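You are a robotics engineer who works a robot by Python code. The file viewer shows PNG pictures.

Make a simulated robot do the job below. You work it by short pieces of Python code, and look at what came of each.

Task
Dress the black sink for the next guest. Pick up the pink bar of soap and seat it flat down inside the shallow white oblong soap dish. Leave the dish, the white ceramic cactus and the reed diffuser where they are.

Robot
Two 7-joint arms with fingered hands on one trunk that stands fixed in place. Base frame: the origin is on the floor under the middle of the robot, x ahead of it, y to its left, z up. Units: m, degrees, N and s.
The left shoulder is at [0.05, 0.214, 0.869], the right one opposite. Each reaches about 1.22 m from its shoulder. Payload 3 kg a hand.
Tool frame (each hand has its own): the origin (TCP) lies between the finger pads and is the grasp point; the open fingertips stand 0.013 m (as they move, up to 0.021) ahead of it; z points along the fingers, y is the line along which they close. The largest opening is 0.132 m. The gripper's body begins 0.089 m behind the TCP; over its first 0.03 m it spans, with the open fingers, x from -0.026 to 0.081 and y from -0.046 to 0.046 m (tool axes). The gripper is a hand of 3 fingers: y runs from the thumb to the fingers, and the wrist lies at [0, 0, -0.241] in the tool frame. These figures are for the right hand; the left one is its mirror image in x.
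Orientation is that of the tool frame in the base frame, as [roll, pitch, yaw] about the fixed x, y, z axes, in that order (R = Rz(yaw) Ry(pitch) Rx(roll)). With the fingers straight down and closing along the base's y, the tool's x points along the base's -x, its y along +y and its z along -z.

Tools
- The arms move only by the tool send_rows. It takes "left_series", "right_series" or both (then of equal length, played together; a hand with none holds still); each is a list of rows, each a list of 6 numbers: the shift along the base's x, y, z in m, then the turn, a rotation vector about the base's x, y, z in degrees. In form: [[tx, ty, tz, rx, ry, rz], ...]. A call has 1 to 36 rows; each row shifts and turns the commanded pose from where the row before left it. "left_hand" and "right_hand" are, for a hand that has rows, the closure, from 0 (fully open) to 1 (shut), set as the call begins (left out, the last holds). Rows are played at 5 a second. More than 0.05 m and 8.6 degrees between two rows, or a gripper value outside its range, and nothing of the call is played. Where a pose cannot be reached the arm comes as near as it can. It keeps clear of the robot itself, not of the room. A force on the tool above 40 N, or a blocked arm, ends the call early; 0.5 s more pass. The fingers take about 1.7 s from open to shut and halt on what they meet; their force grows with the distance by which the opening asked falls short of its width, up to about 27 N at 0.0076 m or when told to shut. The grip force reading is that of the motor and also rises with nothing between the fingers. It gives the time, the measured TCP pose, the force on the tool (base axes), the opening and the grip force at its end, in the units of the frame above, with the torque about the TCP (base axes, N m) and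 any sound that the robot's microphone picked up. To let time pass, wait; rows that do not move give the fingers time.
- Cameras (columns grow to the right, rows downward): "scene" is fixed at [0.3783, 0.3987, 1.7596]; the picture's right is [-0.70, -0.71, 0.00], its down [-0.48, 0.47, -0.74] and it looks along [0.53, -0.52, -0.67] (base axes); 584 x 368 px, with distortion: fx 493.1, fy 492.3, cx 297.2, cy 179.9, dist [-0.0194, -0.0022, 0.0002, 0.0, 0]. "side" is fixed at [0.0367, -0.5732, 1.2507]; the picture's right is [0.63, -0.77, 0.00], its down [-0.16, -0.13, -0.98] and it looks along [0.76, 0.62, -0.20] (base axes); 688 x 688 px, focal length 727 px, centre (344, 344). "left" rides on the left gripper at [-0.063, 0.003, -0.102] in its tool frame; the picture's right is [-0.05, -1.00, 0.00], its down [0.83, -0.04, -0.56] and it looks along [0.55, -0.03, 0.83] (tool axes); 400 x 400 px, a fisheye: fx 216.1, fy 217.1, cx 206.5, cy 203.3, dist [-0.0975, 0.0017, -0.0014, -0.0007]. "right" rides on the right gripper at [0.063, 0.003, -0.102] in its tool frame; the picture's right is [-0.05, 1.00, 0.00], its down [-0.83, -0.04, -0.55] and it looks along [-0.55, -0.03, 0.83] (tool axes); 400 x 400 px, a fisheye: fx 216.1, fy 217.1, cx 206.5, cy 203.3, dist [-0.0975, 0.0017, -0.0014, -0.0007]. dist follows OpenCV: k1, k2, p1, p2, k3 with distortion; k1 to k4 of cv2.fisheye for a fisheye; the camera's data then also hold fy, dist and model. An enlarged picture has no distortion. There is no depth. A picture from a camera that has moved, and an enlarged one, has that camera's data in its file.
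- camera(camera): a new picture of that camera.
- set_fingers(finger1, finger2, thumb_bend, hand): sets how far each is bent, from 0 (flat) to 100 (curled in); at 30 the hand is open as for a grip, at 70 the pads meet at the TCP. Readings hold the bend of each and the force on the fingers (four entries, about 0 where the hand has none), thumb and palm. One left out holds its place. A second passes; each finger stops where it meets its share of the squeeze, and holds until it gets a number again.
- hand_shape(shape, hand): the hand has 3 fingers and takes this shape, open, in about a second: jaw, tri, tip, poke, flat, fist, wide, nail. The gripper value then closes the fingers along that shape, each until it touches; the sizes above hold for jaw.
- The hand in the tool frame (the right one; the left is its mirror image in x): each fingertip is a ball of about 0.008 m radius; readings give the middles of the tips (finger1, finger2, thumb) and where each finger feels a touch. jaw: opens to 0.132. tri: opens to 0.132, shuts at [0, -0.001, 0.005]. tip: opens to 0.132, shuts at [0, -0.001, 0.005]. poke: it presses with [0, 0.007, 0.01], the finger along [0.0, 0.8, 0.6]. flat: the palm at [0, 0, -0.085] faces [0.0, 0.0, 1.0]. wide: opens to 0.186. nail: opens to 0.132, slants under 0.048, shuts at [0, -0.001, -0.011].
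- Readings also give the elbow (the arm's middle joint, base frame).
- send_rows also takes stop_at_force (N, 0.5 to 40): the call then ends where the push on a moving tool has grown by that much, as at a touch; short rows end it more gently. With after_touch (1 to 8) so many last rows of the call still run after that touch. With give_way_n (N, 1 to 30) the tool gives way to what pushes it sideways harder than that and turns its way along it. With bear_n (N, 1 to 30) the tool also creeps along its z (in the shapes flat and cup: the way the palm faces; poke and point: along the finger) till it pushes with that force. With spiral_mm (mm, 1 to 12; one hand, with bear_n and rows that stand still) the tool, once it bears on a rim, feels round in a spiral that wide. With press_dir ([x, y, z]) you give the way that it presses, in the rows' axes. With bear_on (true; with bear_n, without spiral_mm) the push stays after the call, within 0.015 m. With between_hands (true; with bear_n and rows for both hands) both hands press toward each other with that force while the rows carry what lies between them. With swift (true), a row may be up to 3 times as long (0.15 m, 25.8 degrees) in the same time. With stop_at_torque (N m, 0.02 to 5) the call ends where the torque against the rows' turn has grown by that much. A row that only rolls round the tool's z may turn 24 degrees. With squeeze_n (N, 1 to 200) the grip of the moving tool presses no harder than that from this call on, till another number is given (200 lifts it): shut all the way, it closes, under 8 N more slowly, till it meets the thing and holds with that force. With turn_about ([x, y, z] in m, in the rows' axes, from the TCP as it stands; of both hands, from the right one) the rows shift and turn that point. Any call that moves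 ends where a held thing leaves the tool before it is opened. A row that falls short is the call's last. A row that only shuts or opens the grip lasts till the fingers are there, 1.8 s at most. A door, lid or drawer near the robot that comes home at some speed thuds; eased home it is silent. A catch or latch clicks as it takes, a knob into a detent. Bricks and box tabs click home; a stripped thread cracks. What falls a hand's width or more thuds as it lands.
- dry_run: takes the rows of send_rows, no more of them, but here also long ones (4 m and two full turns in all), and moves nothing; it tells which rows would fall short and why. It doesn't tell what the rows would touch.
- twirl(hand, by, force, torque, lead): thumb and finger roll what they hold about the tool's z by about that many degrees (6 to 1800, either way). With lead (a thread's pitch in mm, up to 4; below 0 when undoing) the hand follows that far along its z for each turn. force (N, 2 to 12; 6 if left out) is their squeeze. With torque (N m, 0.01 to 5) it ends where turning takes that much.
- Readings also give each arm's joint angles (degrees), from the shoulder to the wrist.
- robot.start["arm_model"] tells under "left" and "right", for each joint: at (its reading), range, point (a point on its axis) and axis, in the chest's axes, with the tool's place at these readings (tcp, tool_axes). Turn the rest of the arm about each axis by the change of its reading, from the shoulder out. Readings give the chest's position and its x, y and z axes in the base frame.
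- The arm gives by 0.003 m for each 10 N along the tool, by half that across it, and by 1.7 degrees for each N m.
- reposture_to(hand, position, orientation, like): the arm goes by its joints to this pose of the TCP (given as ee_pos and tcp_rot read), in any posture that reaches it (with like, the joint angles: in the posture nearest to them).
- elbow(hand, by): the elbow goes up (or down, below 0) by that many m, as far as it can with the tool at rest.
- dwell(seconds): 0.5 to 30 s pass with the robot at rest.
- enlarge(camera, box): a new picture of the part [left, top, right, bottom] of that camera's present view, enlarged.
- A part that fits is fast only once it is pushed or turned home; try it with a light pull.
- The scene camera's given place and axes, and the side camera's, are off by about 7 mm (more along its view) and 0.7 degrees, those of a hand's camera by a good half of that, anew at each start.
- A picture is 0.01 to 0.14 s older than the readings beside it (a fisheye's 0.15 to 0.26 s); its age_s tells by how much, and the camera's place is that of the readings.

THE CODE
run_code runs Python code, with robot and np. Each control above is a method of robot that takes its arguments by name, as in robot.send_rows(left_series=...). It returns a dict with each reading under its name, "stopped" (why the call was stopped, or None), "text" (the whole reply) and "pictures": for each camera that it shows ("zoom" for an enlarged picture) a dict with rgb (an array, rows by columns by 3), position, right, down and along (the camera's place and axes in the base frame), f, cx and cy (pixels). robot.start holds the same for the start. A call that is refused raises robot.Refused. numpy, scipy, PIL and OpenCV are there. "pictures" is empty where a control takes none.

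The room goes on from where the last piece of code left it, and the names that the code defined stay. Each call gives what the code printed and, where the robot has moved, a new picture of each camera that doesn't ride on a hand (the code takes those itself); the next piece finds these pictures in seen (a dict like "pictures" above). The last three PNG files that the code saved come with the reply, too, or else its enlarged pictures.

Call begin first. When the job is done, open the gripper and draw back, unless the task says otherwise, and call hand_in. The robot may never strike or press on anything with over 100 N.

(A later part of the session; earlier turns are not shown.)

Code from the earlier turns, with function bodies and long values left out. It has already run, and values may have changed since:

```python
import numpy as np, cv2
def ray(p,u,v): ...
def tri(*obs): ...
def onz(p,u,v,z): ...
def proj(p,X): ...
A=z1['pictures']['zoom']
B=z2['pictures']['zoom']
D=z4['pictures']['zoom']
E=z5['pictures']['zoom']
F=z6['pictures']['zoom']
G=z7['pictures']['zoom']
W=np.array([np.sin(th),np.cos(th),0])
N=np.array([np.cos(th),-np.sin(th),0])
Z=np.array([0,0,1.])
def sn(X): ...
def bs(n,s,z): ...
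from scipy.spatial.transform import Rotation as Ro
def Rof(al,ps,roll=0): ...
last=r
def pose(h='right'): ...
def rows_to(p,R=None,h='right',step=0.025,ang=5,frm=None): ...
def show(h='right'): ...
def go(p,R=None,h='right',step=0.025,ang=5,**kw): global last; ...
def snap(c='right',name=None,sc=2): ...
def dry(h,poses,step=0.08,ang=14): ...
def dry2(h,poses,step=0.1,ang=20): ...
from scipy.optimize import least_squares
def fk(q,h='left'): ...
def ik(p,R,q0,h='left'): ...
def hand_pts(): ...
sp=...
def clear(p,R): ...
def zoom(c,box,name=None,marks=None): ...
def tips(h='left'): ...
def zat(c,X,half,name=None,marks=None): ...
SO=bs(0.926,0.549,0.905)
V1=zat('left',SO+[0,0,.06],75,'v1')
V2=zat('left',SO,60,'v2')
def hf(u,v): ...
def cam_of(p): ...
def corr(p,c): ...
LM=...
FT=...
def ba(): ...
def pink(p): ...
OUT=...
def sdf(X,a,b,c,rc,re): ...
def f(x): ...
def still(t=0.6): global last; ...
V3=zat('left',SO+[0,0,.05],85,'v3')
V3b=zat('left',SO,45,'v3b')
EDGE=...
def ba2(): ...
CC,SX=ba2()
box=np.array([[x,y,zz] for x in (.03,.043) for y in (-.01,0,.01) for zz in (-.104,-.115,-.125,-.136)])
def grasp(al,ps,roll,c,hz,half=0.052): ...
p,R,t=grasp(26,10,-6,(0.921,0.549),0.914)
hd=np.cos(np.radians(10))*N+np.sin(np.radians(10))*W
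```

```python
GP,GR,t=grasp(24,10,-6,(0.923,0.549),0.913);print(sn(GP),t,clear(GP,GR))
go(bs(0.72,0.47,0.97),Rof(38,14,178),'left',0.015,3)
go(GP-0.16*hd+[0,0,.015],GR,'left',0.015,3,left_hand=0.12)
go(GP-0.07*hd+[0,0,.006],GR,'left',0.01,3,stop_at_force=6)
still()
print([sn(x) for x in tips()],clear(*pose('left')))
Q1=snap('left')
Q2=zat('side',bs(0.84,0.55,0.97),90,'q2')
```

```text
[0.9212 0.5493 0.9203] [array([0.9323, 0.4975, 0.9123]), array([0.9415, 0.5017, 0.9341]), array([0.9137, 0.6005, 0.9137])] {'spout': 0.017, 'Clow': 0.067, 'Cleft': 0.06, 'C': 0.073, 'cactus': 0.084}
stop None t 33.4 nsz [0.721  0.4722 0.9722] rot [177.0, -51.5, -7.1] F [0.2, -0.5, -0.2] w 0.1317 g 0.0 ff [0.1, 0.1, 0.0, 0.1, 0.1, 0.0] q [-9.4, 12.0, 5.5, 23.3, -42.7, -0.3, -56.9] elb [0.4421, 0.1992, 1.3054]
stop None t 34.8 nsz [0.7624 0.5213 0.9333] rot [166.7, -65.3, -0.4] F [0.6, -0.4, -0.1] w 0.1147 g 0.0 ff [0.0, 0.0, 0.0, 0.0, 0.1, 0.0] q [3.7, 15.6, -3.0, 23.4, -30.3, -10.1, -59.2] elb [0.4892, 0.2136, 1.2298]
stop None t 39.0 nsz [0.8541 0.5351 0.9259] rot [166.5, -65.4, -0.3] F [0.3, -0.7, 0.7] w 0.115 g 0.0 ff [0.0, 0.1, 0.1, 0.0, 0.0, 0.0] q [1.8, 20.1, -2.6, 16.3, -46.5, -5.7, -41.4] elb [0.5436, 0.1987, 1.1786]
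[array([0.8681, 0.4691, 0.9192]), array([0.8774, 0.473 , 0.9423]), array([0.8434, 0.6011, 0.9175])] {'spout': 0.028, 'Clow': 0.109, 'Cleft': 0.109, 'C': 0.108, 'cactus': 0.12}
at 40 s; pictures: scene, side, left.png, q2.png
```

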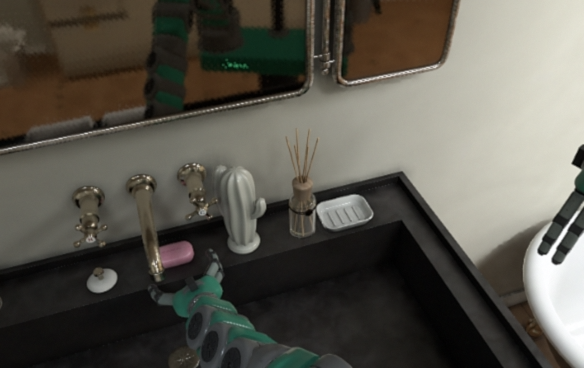

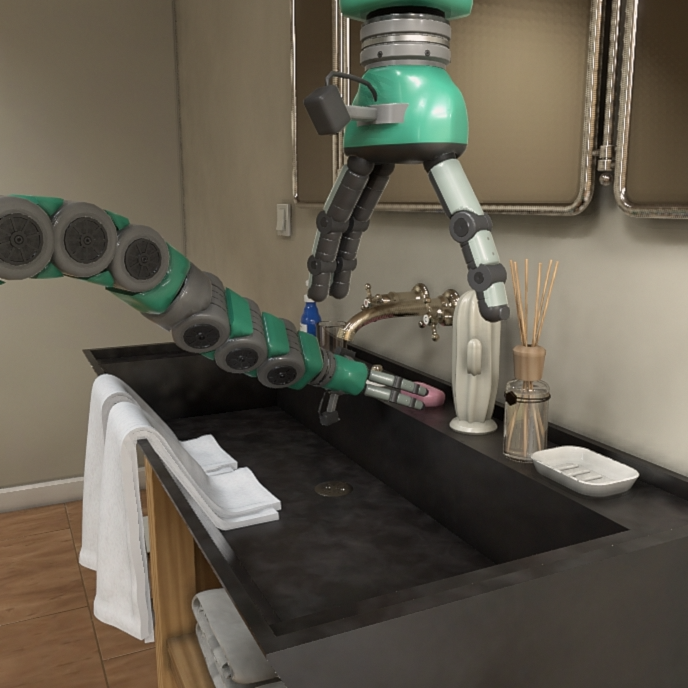

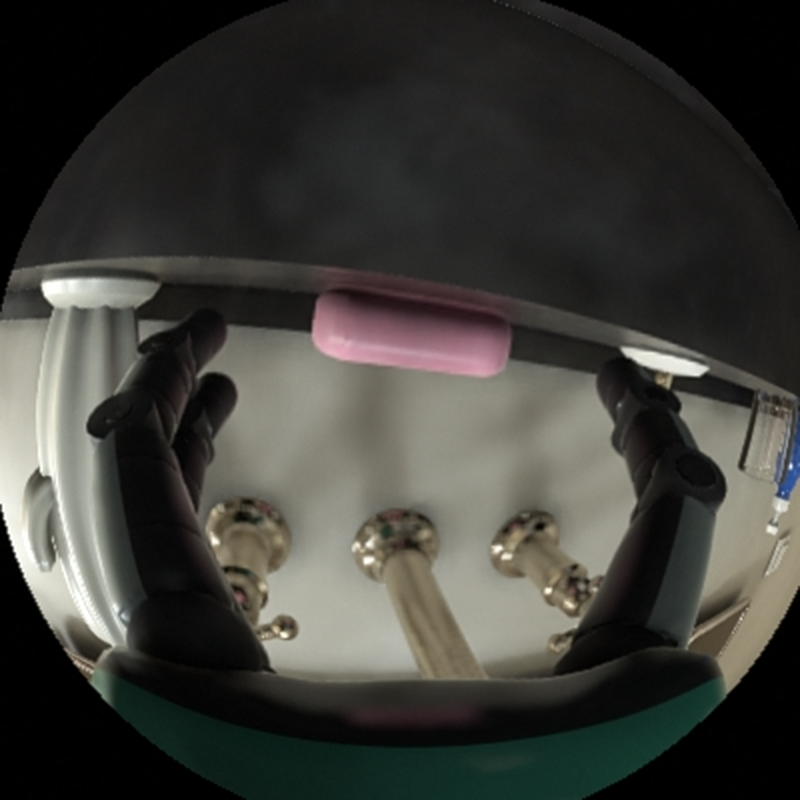

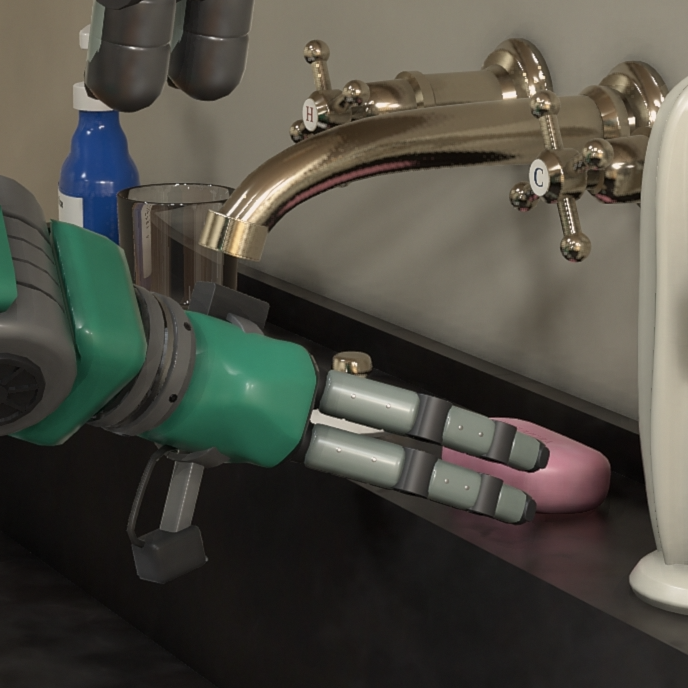

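```python
go(GP-0.025*hd+[0,0,.002],GR,'left',0.008,3,stop_at_force=4)
if not last['stopped']:
    go(GP,GR,'left',0.005,3,stop_at_force=4)
still()
print([sn(x) for x in tips()],clear(*pose('left')))
Q1=snap('left')
Q2=zat('side',bs(0.85,0.55,0.97),90,'q2')
Q3=zat('scene',bs(0.87,0.54,0.94),45,'q3')
```

```text
stop None t 41.7 nsz [0.8956 0.5459 0.9223] rot [166.6, -65.3, -0.3] F [-0.2, -0.4, 0.1] w 0.115 g 0.0 ff [0.0, 0.0, 0.0, 0.1, 0.1, 0.1] q [3.7, 22.9, -4.2, 11.9, -76.6, -3.8, -9.1] elb [0.5679, 0.2008, 1.1459]
stop None t 43.4 nsz [0.9219 0.5486 0.9207] rot [166.6, -65.3, -0.3] F [1.3, 1.5, 0.1] w 0.115 g 0.1 ff [0.0, 0.0, 0.0, 0.1, 0.0, 0.0] q [-2.2, 24.7, -0.1, 9.0, -109.6, -4.1, 21.0] elb [0.5823, 0.1918, 1.1239]
[array([0.9361, 0.4826, 0.9141]), array([0.9455, 0.4866, 0.9371]), array([0.9112, 0.6146, 0.9125])] {'spout': 0.017, 'Clow': 0.066, 'Cleft': 0.059, 'C': 0.072, 'cactus': 0.083}
at 44 s; pictures: scene, side, left.png, q2.png, q3.png
```

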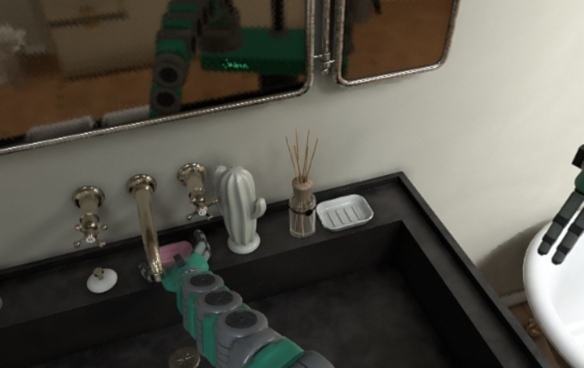

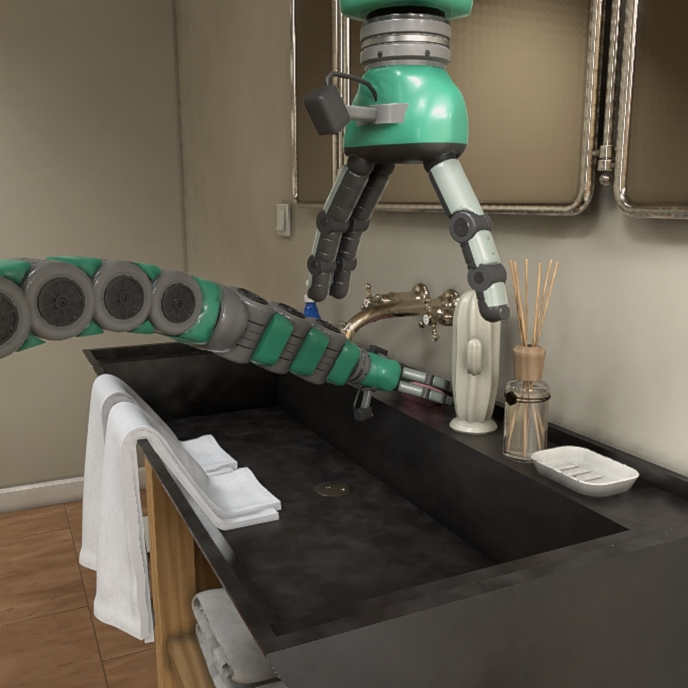

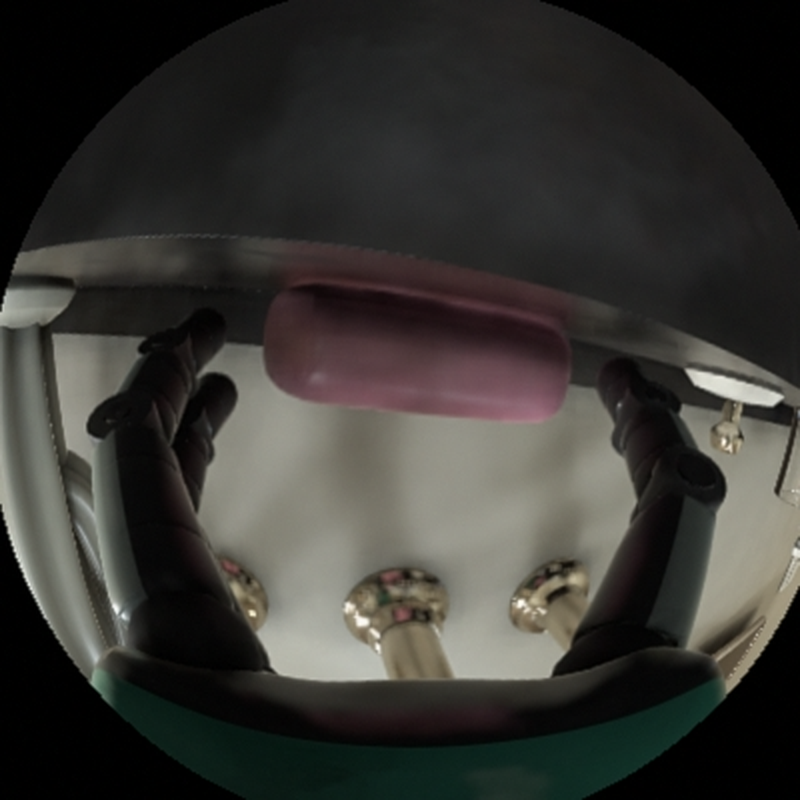

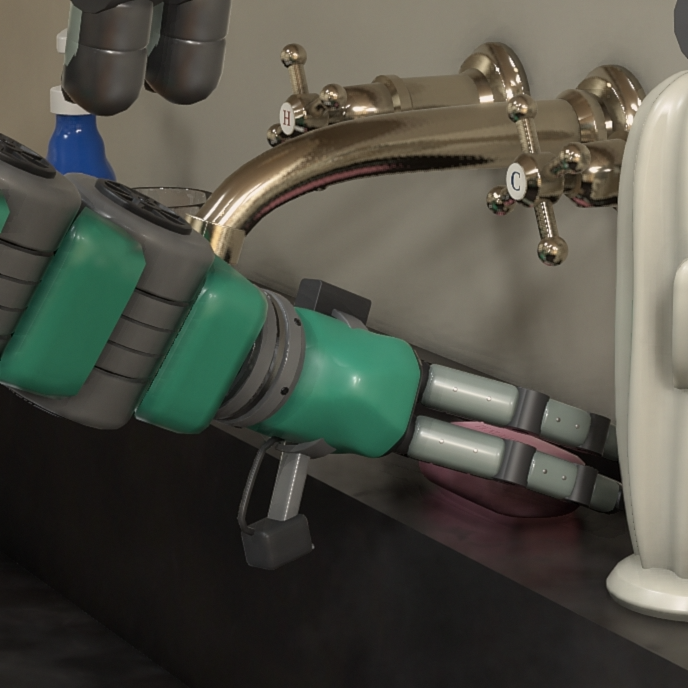

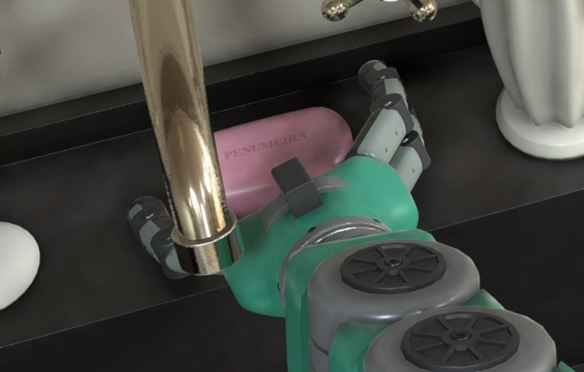

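```python
last=robot.send_rows(left_series=[[0]*6]*3,left_hand=0.27,squeeze_n=7);show('left')
Qa=snap('left','a')
last=robot.send_rows(left_series=[[0]*6]*6,left_hand=0.39,squeeze_n=7);show('left')
still();print(last['text'])
Qb=snap('left','b')
Q3=zat('scene',bs(0.90,0.54,0.92),35,'q3')
```

```text
stop None t 45.5 nsz [0.9221 0.5486 0.921 ] rot [166.7, -65.4, -0.3] F [0.5, 0.2, 0.4] w 0.0965 g 0.1 ff [0.1, 0.0, 0.1, 0.0, 0.0, 0.1] q [-2.2, 24.8, -0.2, 9.0, -109.4, -4.1, 20.8] elb [0.5833, 0.1911, 1.1237]
stop None t 47.9 nsz [0.9222 0.5485 0.9209] rot [166.6, -65.4, -0.3] F [0.3, -1.1, -0.1] w 0.0789 g 0.7 ff [1.6, 0.0, 0.0, 0.0, 1.5, 0.0] q [-2.2, 24.8, -0.2, 9.0, -109.4, -4.1, 20.8] elb [0.5833, 0.1911, 1.1237]
time: 48.5
left_ee_pos: [1.0676, 0.1075, 0.9209]
left_tcp_rot: [166.6, -65.4, -0.3]
left_ft_force: [-0.4, -1.0, -0.3]
left_mean force: [-0.09, -0.32, -0.31]
left_moment: [-0.02, 0.02, 0.01]
left_gripper_width: 0.0799
left_grasp_force: 0.6
left_shape: jaw
left_bend: [45.0, 47.0, 45.0]
left_finger forces: [1.7, 0.1, 0.0, 0.0, 1.5, 0.1]
left_fingertips: [[-0.0118, 0.0491, 0.0048], [0.0118, 0.0466, 0.0051], [0.0002, -0.0521, 0.004]]
left_touch: [[-0.0102, 0.0434, 0.0045], -, [-0.0008, -0.0443, 0.0048]]
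left_joint angles: [-2.2, 24.8, -0.2, 9.0, -109.4, -4.1, 20.8]
left_elbow: [0.5833, 0.1911, 1.1237]
right_ee_pos: [0.4533, -0.2788, 1.1841]
right_tcp_rot: [-180.0, 0.0, 175.8]
right_ft_force: [-0.4, 0.7, 0.4]
right_mean force: [-0.13, 0.05, -0.33]
right_moment: [0.01, 0.02, -0.02]
right_gripper_width: 0.1319
right_grasp_force: 0.0
right_shape: jaw
right_bend: [30.0, 30.0, 28.0]
right_finger forces: [0.0, 0.0, 0.0, 0.1, 0.1, 0.1]
right_fingertips: [[0.0119, 0.0742, 0.0054], [-0.0123, 0.0741, 0.0068], [-0.0004, -0.0746, 0.0043]]
right_joint angles: [3.1, 0.8, 3.7, 19.4, -7.5, 33.3, -90.5]
right_elbow: [0.205, -0.2591, 1.4944]
chest position: [-0.0009, -0.0005, 0.9531]
chest axes: [[1.0, 0.0, 0.0], [0.0, 1.0, 0.0], [0.0, 0.0, 1.0]]
at 48 s; pictures: scene, side, a.png, b.png, q3.png
```

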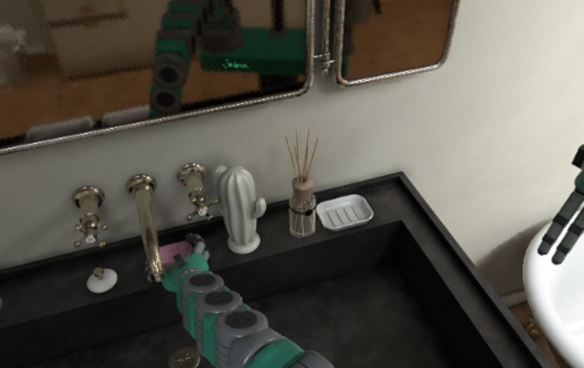

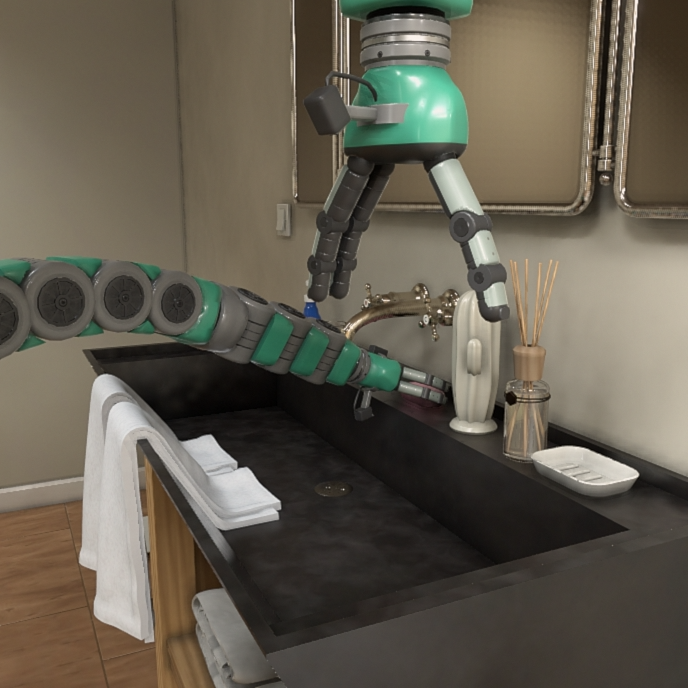

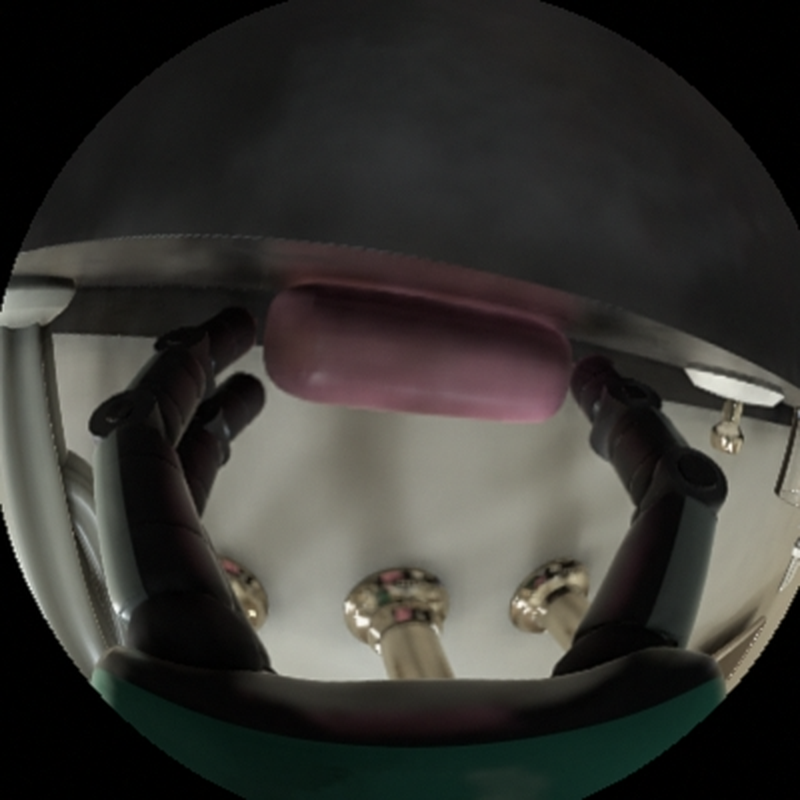

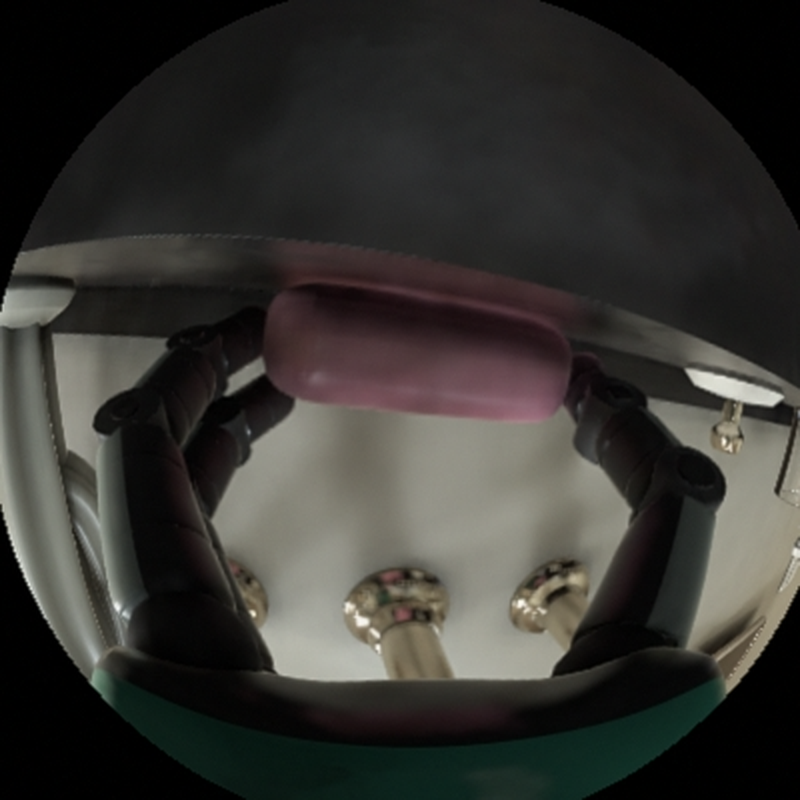

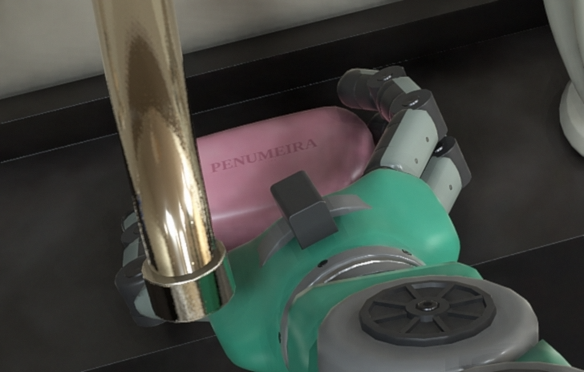

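```python
last=robot.send_rows(left_series=[[0]*6]*6,left_hand=0.47,squeeze_n=12);show('left')
still();show('left');print(last['left_fingertips'],last['left_touch'],last['left_bend'])
Qb=snap('left','b')
```

```text
stop None t 50.4 nsz [0.9221 0.5486 0.9209] rot [166.5, -65.4, -0.1] F [0.1, 0.0, 0.8] w 0.0723 g 9.9 ff [9.2, 0.1, 0.0, 0.0, 9.3, 0.0] q [-2.2, 24.8, -0.2, 9.0, -109.4, -4.1, 20.8] elb [0.5833, 0.1911, 1.1237]
stop None t 51.0 nsz [0.9221 0.5486 0.9208] rot [166.5, -65.4, -0.1] F [0.8, -0.4, 0.6] w 0.0722 g 8.2 ff [7.7, 0.0, 0.0, 0.0, 7.6, 0.1] q [-2.2, 24.8, -0.2, 9.0, -109.4, -4.1, 20.8] elb [0.5833, 0.1911, 1.1237]
[[-0.0118, 0.0491, 0.0048], [0.0122, 0.035, 0.0049], [0.0001, -0.0482, 0.0036]] [[-0.011, 0.0447, 0.0048], None, [-0.0013, -0.0415, 0.0046]] [45.0, 54.0, 47.0]
at 51 s; pictures: scene, side, b.png
```

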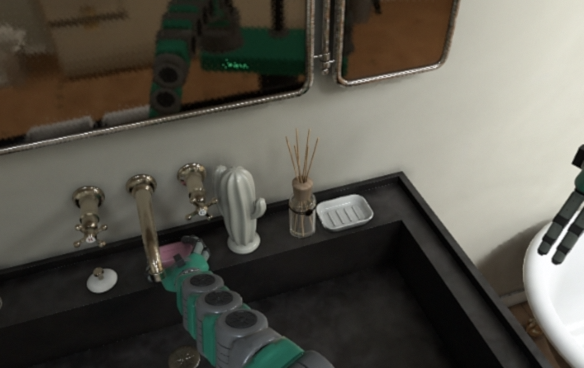

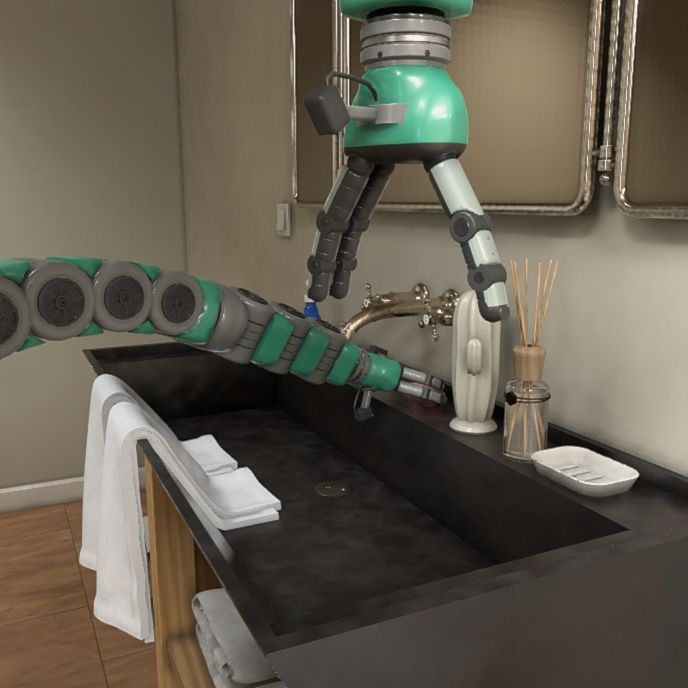

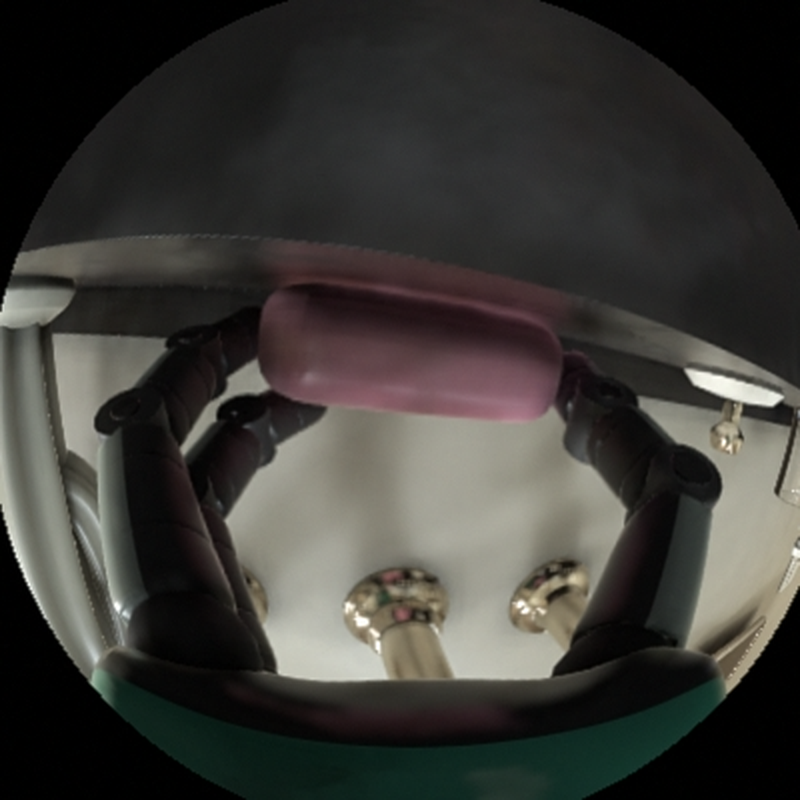

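```python
PG,RG=pose('left')
go(PG+[0,0,.006],None,'left',0.002,3,stop_at_force=6)
still(1.0);show('left');print(last['left_fingertips'],last['left_touch'],last['left_mean force'])
Qc=snap('left','c')
Q2=zat('side',bs(0.88,0.55,0.95),70,'q2')
```

```text
stop None t 52.1 nsz [0.9204 0.548  0.9265] rot [166.5, -65.4, -0.1] F [-0.2, 0.2, -1.4] w 0.0722 g 8.8 ff [7.9, 0.1, 0.1, 0.0, 7.7, 0.1] q [-2.7, 24.6, 0.3, 8.9, -112.3, -4.2, 23.5] elb [0.5829, 0.1888, 1.1271]
stop None t 53.1 nsz [0.9204 0.548  0.9263] rot [166.5, -65.3, -0.4] F [-0.4, 0.1, -0.5] w 0.0722 g 8.3 ff [7.9, 0.1, 0.0, 0.0, 7.8, 0.0] q [-2.7, 24.6, 0.3, 8.9, -112.3, -4.2, 23.5] elb [0.5829, 0.1888, 1.1271]
[[-0.0118, 0.0491, 0.0048], [0.0122, 0.035, 0.0049], [0.0001, -0.0482, 0.0036]] [[-0.0114, 0.044, 0.0049], None, [-0.0018, -0.0408, 0.0042]] [0.05, 0.39, -1.05]
at 53 s; pictures: scene, side, c.png, q2.png
```

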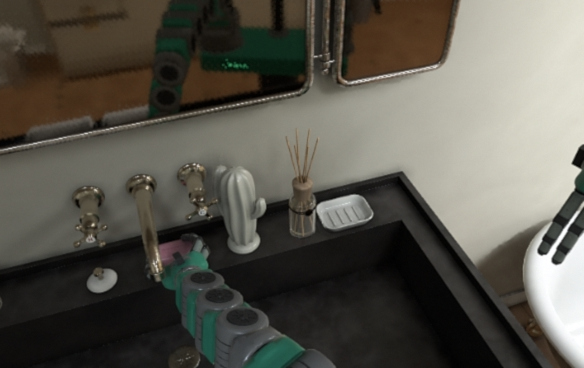

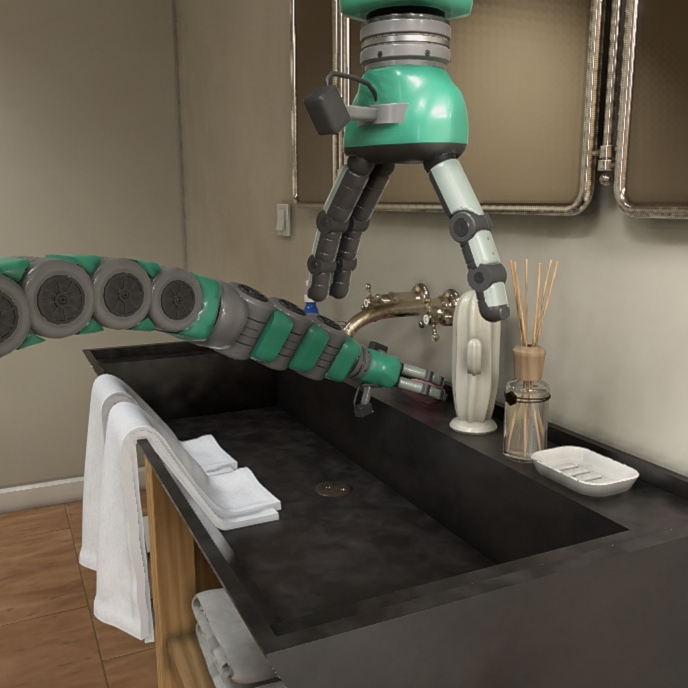

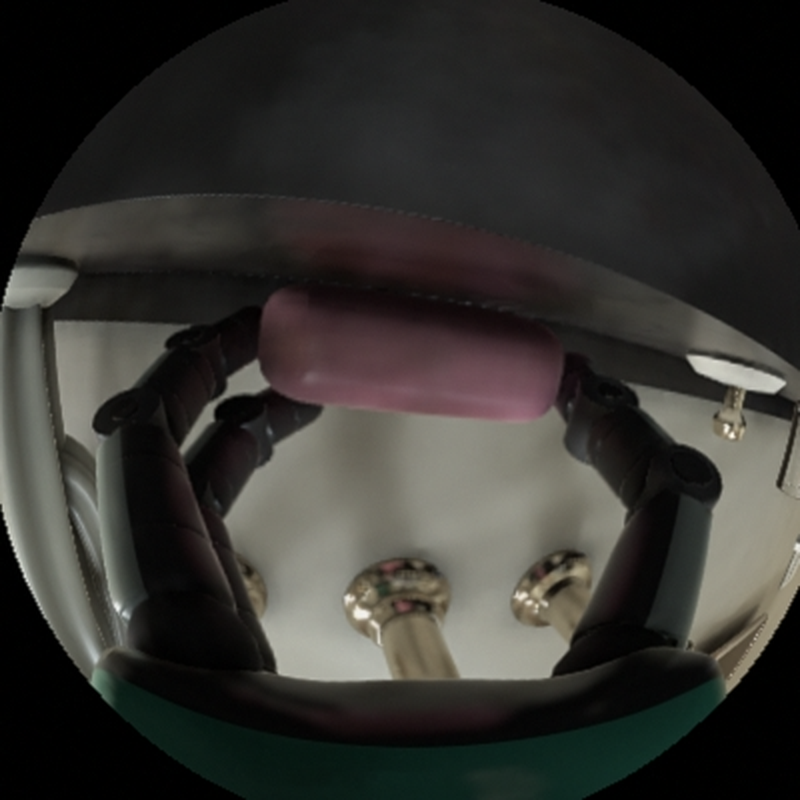

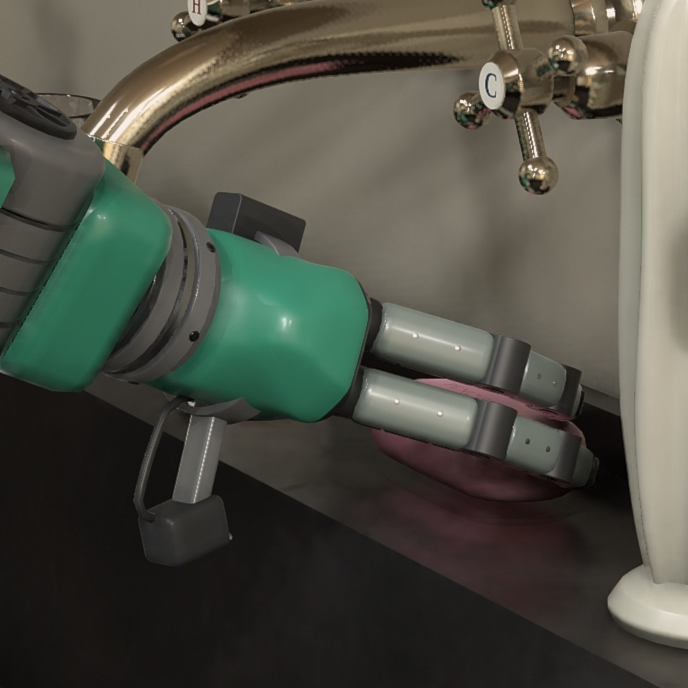

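```python
p,_=pose('left')
path=[(p-0.13*hd,RG),(bs(.785,.45,.94),RG),(bs(.785,.15,.965),RG),(bs(.91,.15,.945),RG)]
print(dry2('left',path,0.03,8))
go(path[0][0],RG,'left',0.008,3,stop_at_force=6)
print(last['left_touch'])
if not last['stopped'] and last['left_grasp_force']>4:
    go(path[1][0],RG,'left',0.01,3)
    Qc=snap('left','c')
```

```text
[5, 8, 19, 24] every row is in reach
stop None t 58.9 nsz [0.793  0.5266 0.926 ] rot [167.4, -65.3, -1.0] F [0.3, 1.1, -1.6] w 0.0722 g 8.2 ff [7.9, 0.0, 0.0, 0.0, 7.8, 0.0] q [-23.5, 16.7, 22.7, 18.9, -52.0, -5.1, -70.7] elb [0.4949, 0.2422, 1.1941]
[[-0.0101, 0.0441, 0.0055], None, [-0.0009, -0.0403, 0.0044]]
stop None t 60.9 nsz [0.7858 0.4503 0.9401] rot [166.5, -65.7, 0.1] F [0.3, 0.9, -0.4] w 0.0722 g 9.1 ff [7.9, 0.0, 0.0, 0.1, 7.9, 0.0] q [-31.7, 14.1, 27.4, 21.1, -16.7, -5.9, -112.5] elb [0.4664, 0.2232, 1.2012]
at 61 s; pictures: scene, side, c.png
```

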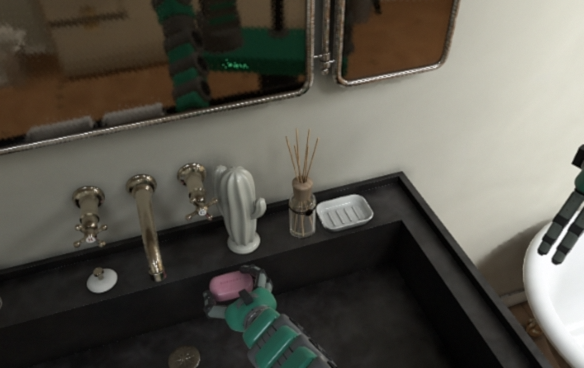

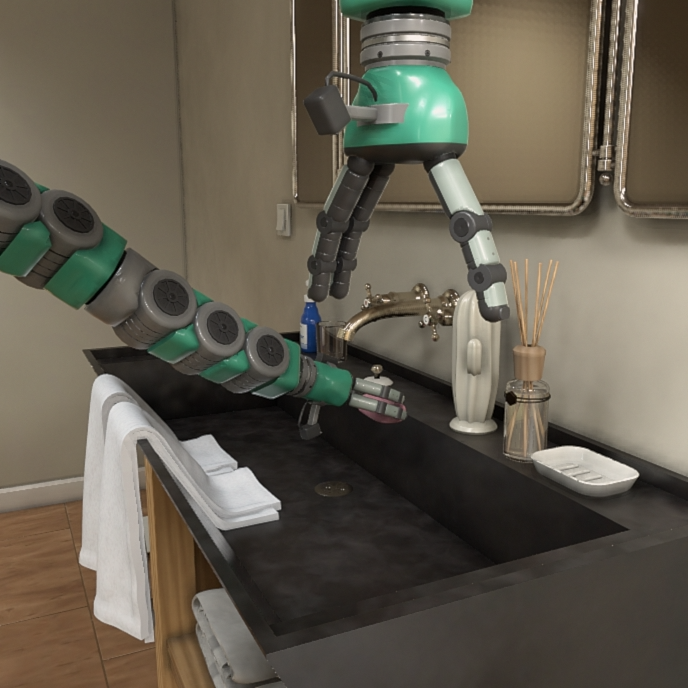

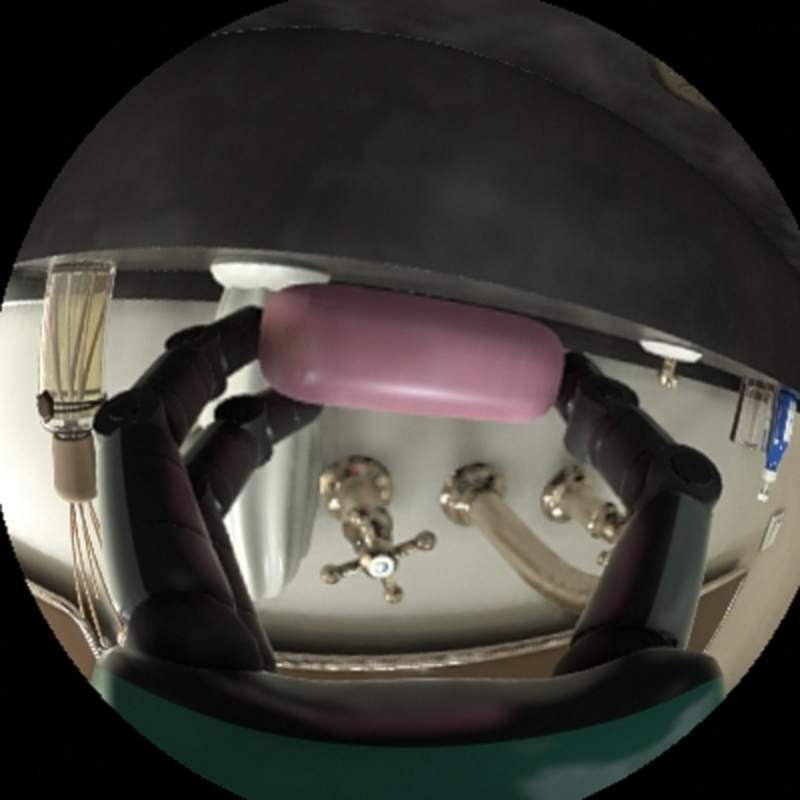

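```python
go([0.42,-0.33,1.26],None,'right',0.02)
go(bs(.785,.15,.975),RG,'left',0.012,3)
still()
print(last['left_touch'])
Qc=snap('left','c')
DI=bs(0.91,0.148,0.92)
D1=zat('scene',bs(0.86,0.148,0.94),55,'d1')
D2=zat('side',bs(0.86,0.148,0.94),110,'d2')
Gc=corr(G,CC);Dc=corr(D,CC)
for zz in (0.922,0.925,0.928):
    a=np.array([sn(onz(Gc,*q,zz)) for q in [(165,133),(320,93),(400,107),(460,192),(420,248),(240,297),(160,280),(113,190)]])
    b=np.array([sn(onz(Dc,*q,zz)) for q in [(195,368),(240,345),(345,331),(410,342),(585,418),(606,438),(560,460),(440,477),(385,463),(220,388)]])
    print(zz,a.min(0),a.max(0),b.min(0),b.max(0))
print('ribs',[sn(onz(Gc,*q,.907)) for q in [(189,204),(229,277),(339,166),(382,237)]])
```

```text
stop None t 62.3 nsz [ 0.5208 -0.121   1.2591] rot [179.9, 0.1, 175.8] F [0.6, -0.4, -0.3] w 0.1319 g 0.0 ff [0.0, 0.0, 0.0, 0.0, 0.1, 0.0] q [4.9, 0.8, 5.6, 15.2, -12.4, 38.7, -96.6] elb [0.1741, -0.2858, 1.5163]
stop None t 68.0 nsz [0.7833 0.1518 0.9733] rot [166.4, -64.9, 0.0] F [0.4, 0.3, -0.6] w 0.0722 g 8.5 ff [7.8, 0.1, 0.1, 0.0, 7.9, 0.1] q [-40.3, 13.2, 4.3, 24.8, 41.1, -10.9, -118.0] elb [0.3836, -0.0205, 1.2697]
[[-0.0105, 0.0438, 0.005], None, [-0.0011, -0.0414, 0.0043]]
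0.922 [0.8676 0.0885 0.922 ] [0.956  0.2117 0.922 ] [0.8672 0.0892 0.922 ] [0.9554 0.2128 0.922 ]
0.925 [0.8651 0.09   0.925 ] [0.9532 0.2128 0.925 ] [0.8619 0.0838 0.925 ] [0.9492 0.2063 0.925 ]
0.928 [0.8627 0.0916 0.928 ] [0.9505 0.2139 0.928 ] [0.8565 0.0784 0.928 ] [0.943  0.1999 0.928 ]
ribs [array([0.9303, 0.1814, 0.907 ]), array([0.8904, 0.1813, 0.907 ]), array([0.9302, 0.119 , 0.907 ]), array([0.8903, 0.1189, 0.907 ])]
at 69 s; pictures: scene, side, c.png, d1.png, d2.png
```

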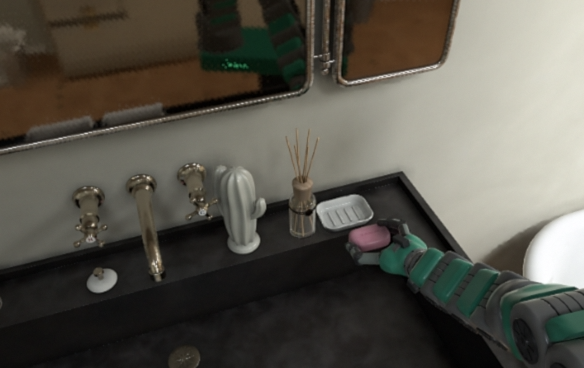

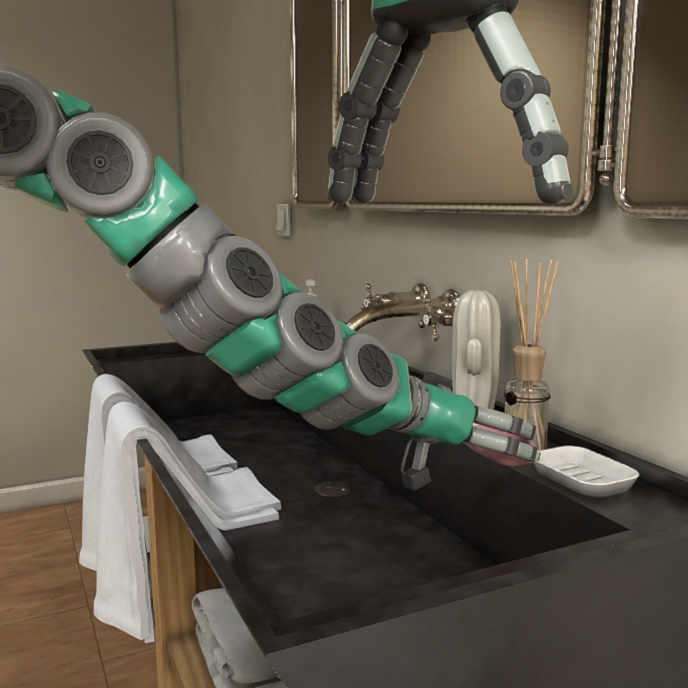

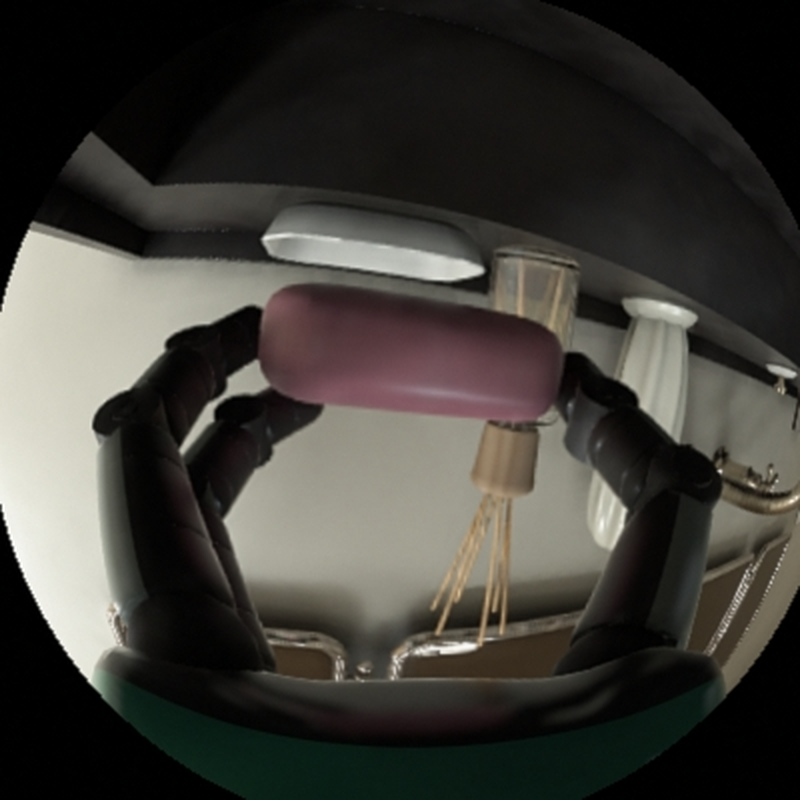

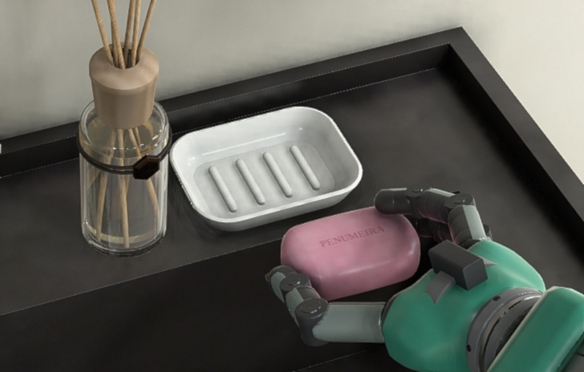

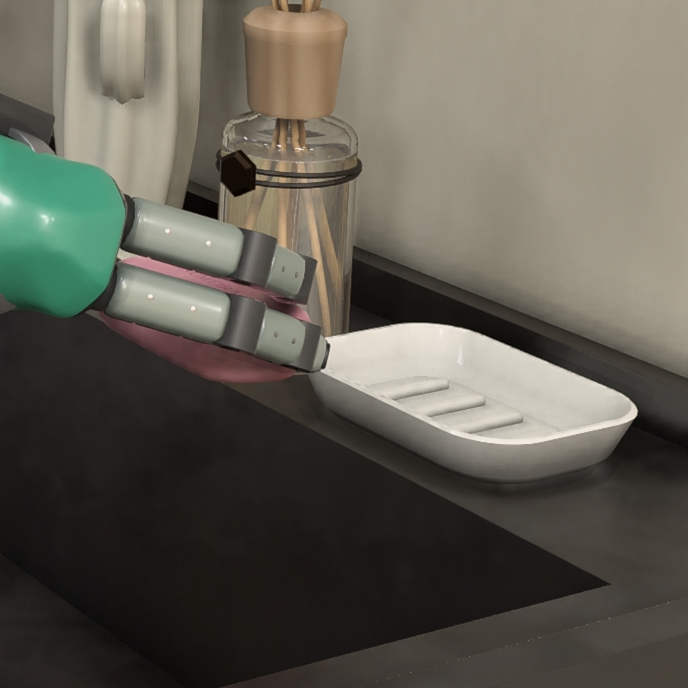

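```python
p,R=pose('left');D1c=corr(D1,CC)
zt=p[2]+0.005
a,b=sn(onz(D1c,322,245,zt)),sn(onz(D1c,383,228,zt));print(a,b,(a+b)/2-sn(p))
Ec=corr(E,CC);a,b=sn(onz(Ec,213,171,.926)),sn(onz(Ec,330,143,.926));print(a,b,(a+b)/2-sn(PG))
off=RG.T@(bs(0.921,0.547,0.912)-PG);print(off)
RP=Ro.from_rotvec(np.radians(8)*W).as_matrix()@RG
print('pitch',np.degrees(np.arcsin(-RP[2,2])))
def tcp_for(n,s,z,R): return bs(n,s,z)-R@off
go(tcp_for(0.84,0.149,0.958,RP),RP,'left',0.01,2)
go(tcp_for(0.911,0.149,0.952,RP),RP,'left',0.008,2,stop_at_force=3)
still();print([sn(x) for x in tips()],last['left_touch'])
Qc=snap('left','c')
D1=zat('scene',bs(0.90,0.16,0.94),36,'d1')
D2=zat('side',bs(0.90,0.16,0.94),80,'d2')
```

```text
[0.7857 0.1699 0.9782] [0.786  0.1284 0.9782] [ 0.00245 -0.00285  0.005  ]
[0.9213 0.5686 0.926 ] [0.9206 0.5283 0.926 ] [-0.00115 -0.00015  0.0052 ]
[-0.00871588  0.00046606  0.00227409]
pitch 31.7440701883137
stop None t 70.2 nsz [0.8435 0.1497 0.9667] rot [172.8, -58.2, -5.6] F [-0.1, -0.2, -1.6] w 0.0722 g 8.3 ff [7.9, 0.1, 0.0, 0.1, 8.0, 0.0] q [-39.2, 16.3, 3.3, 18.6, 85.5, -6.5, -163.8] elb [0.4192, -0.0442, 1.2577]
stop None t 71.7 nsz [0.8614 0.1511 0.9677] rot [172.8, -58.3, -5.6] F [0.4, 0.7, -1.9] w 0.0722 g 8.2 ff [7.9, 0.1, 0.0, 0.0, 7.9, 0.0] q [-41.3, 17.2, 5.2, 17.2, 91.1, -6.5, -172.4] elb [0.4284, -0.047, 1.2423]
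[array([0.8707, 0.1022, 0.9583]), array([0.8795, 0.1201, 0.9777]), array([0.8533, 0.1986, 0.9626])] [[-0.011, 0.0447, 0.0044], None, [-0.0006, -0.041, 0.0039]]
at 72 s; pictures: scene, side, c.png, d1.png, d2.png
```

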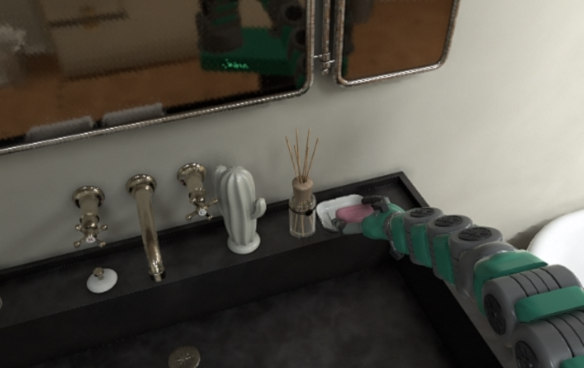

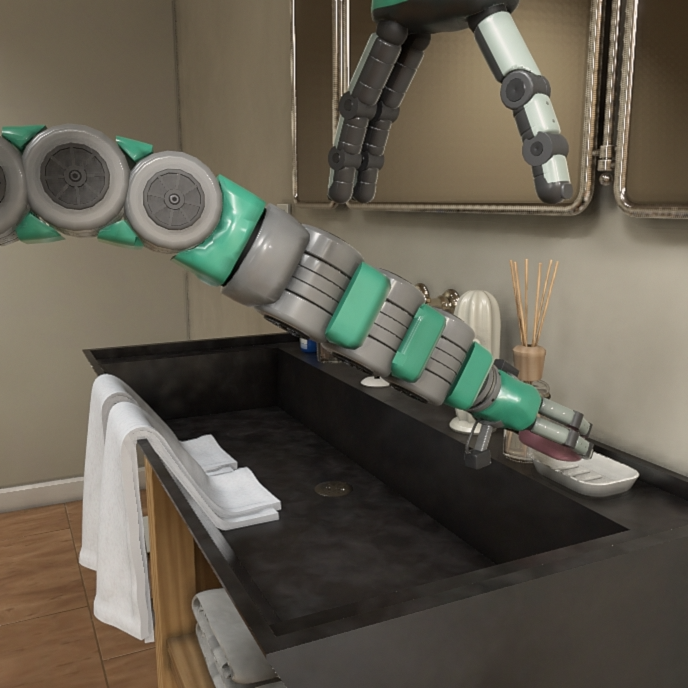

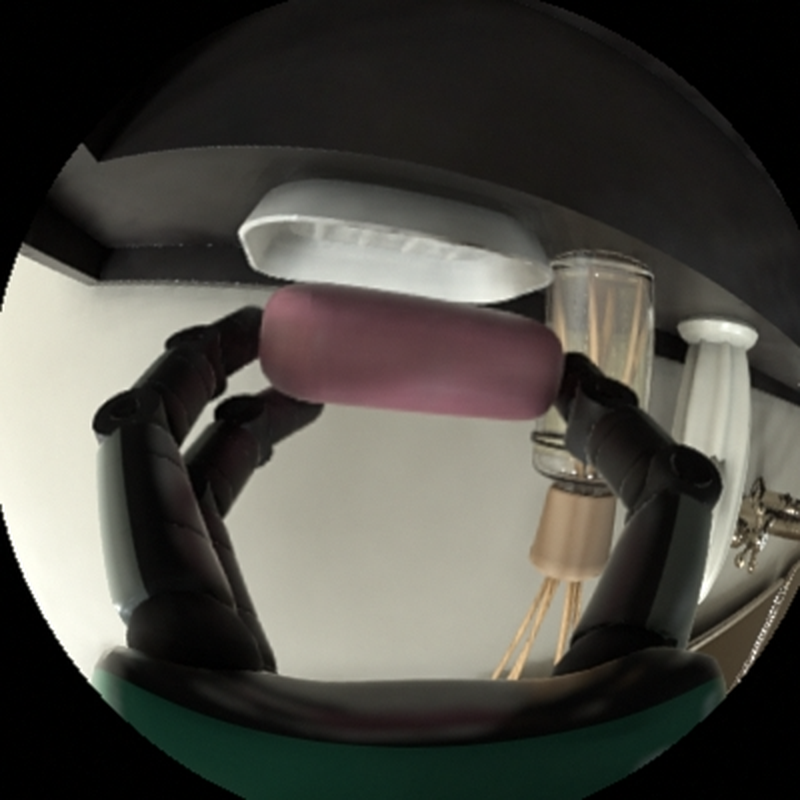

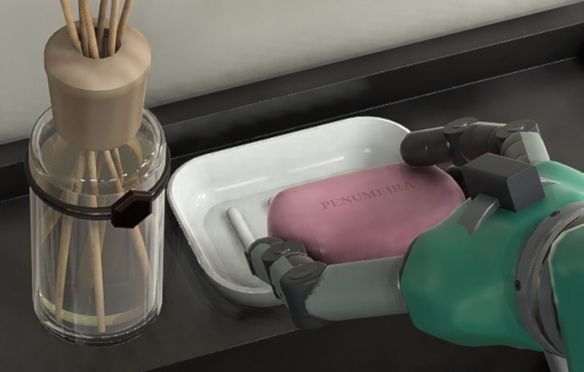

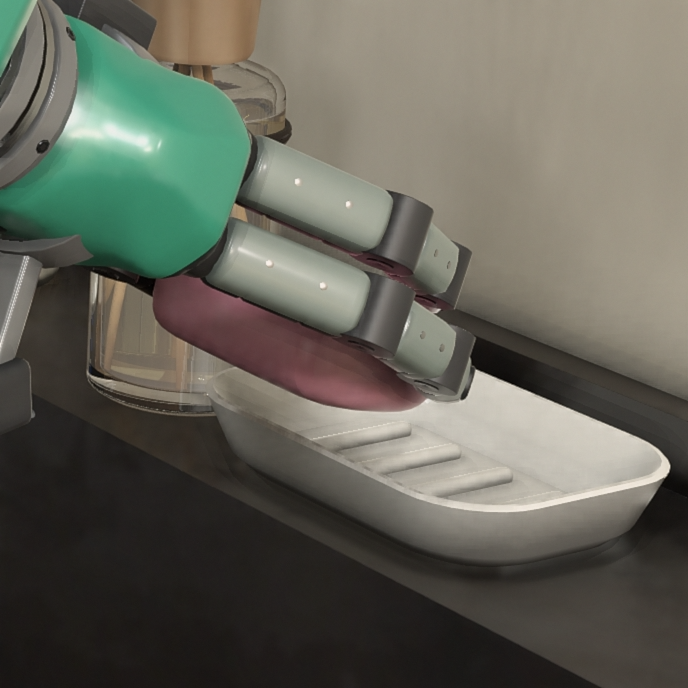

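```python
p,R=pose('left')
for dp in (0,2,4,6):
    Rx=Ro.from_rotvec(np.radians(dp)*W).as_matrix()@RG
    print(dp,dry2('left',[(tcp_for(0.85,0.149,0.958,Rx),Rx),(tcp_for(0.911,0.149,0.95,Rx),Rx),(tcp_for(0.911,0.149,0.925,Rx),Rx),(tcp_for(0.911,0.149,0.96,Rx),Rx),(tcp_for(0.8,0.149,0.98,Rx),Rx)],0.012,2))
```

```text
0 [4, 10, 13, 16, 26] every row is in reach
2 [3, 9, 12, 15, 25] every row is in reach
4 [2, 8, 11, 14, 24] left hand would fall short: row 13 (row 13: joint 7 at its end (1 is at the shoulder); short by 0.008 m and 0.0 degrees; another posture of the arm reaches the last pose)
6 [1, 7, 10, 13, 23] left hand would fall short: row 5, 6, 7 (row 5: joint 7 at its end (1 is at the shoulder); short by 0.008 m and 0.0 degrees; another posture of the arm reaches the last pose)
at 72 s; pictures: scene, side
```

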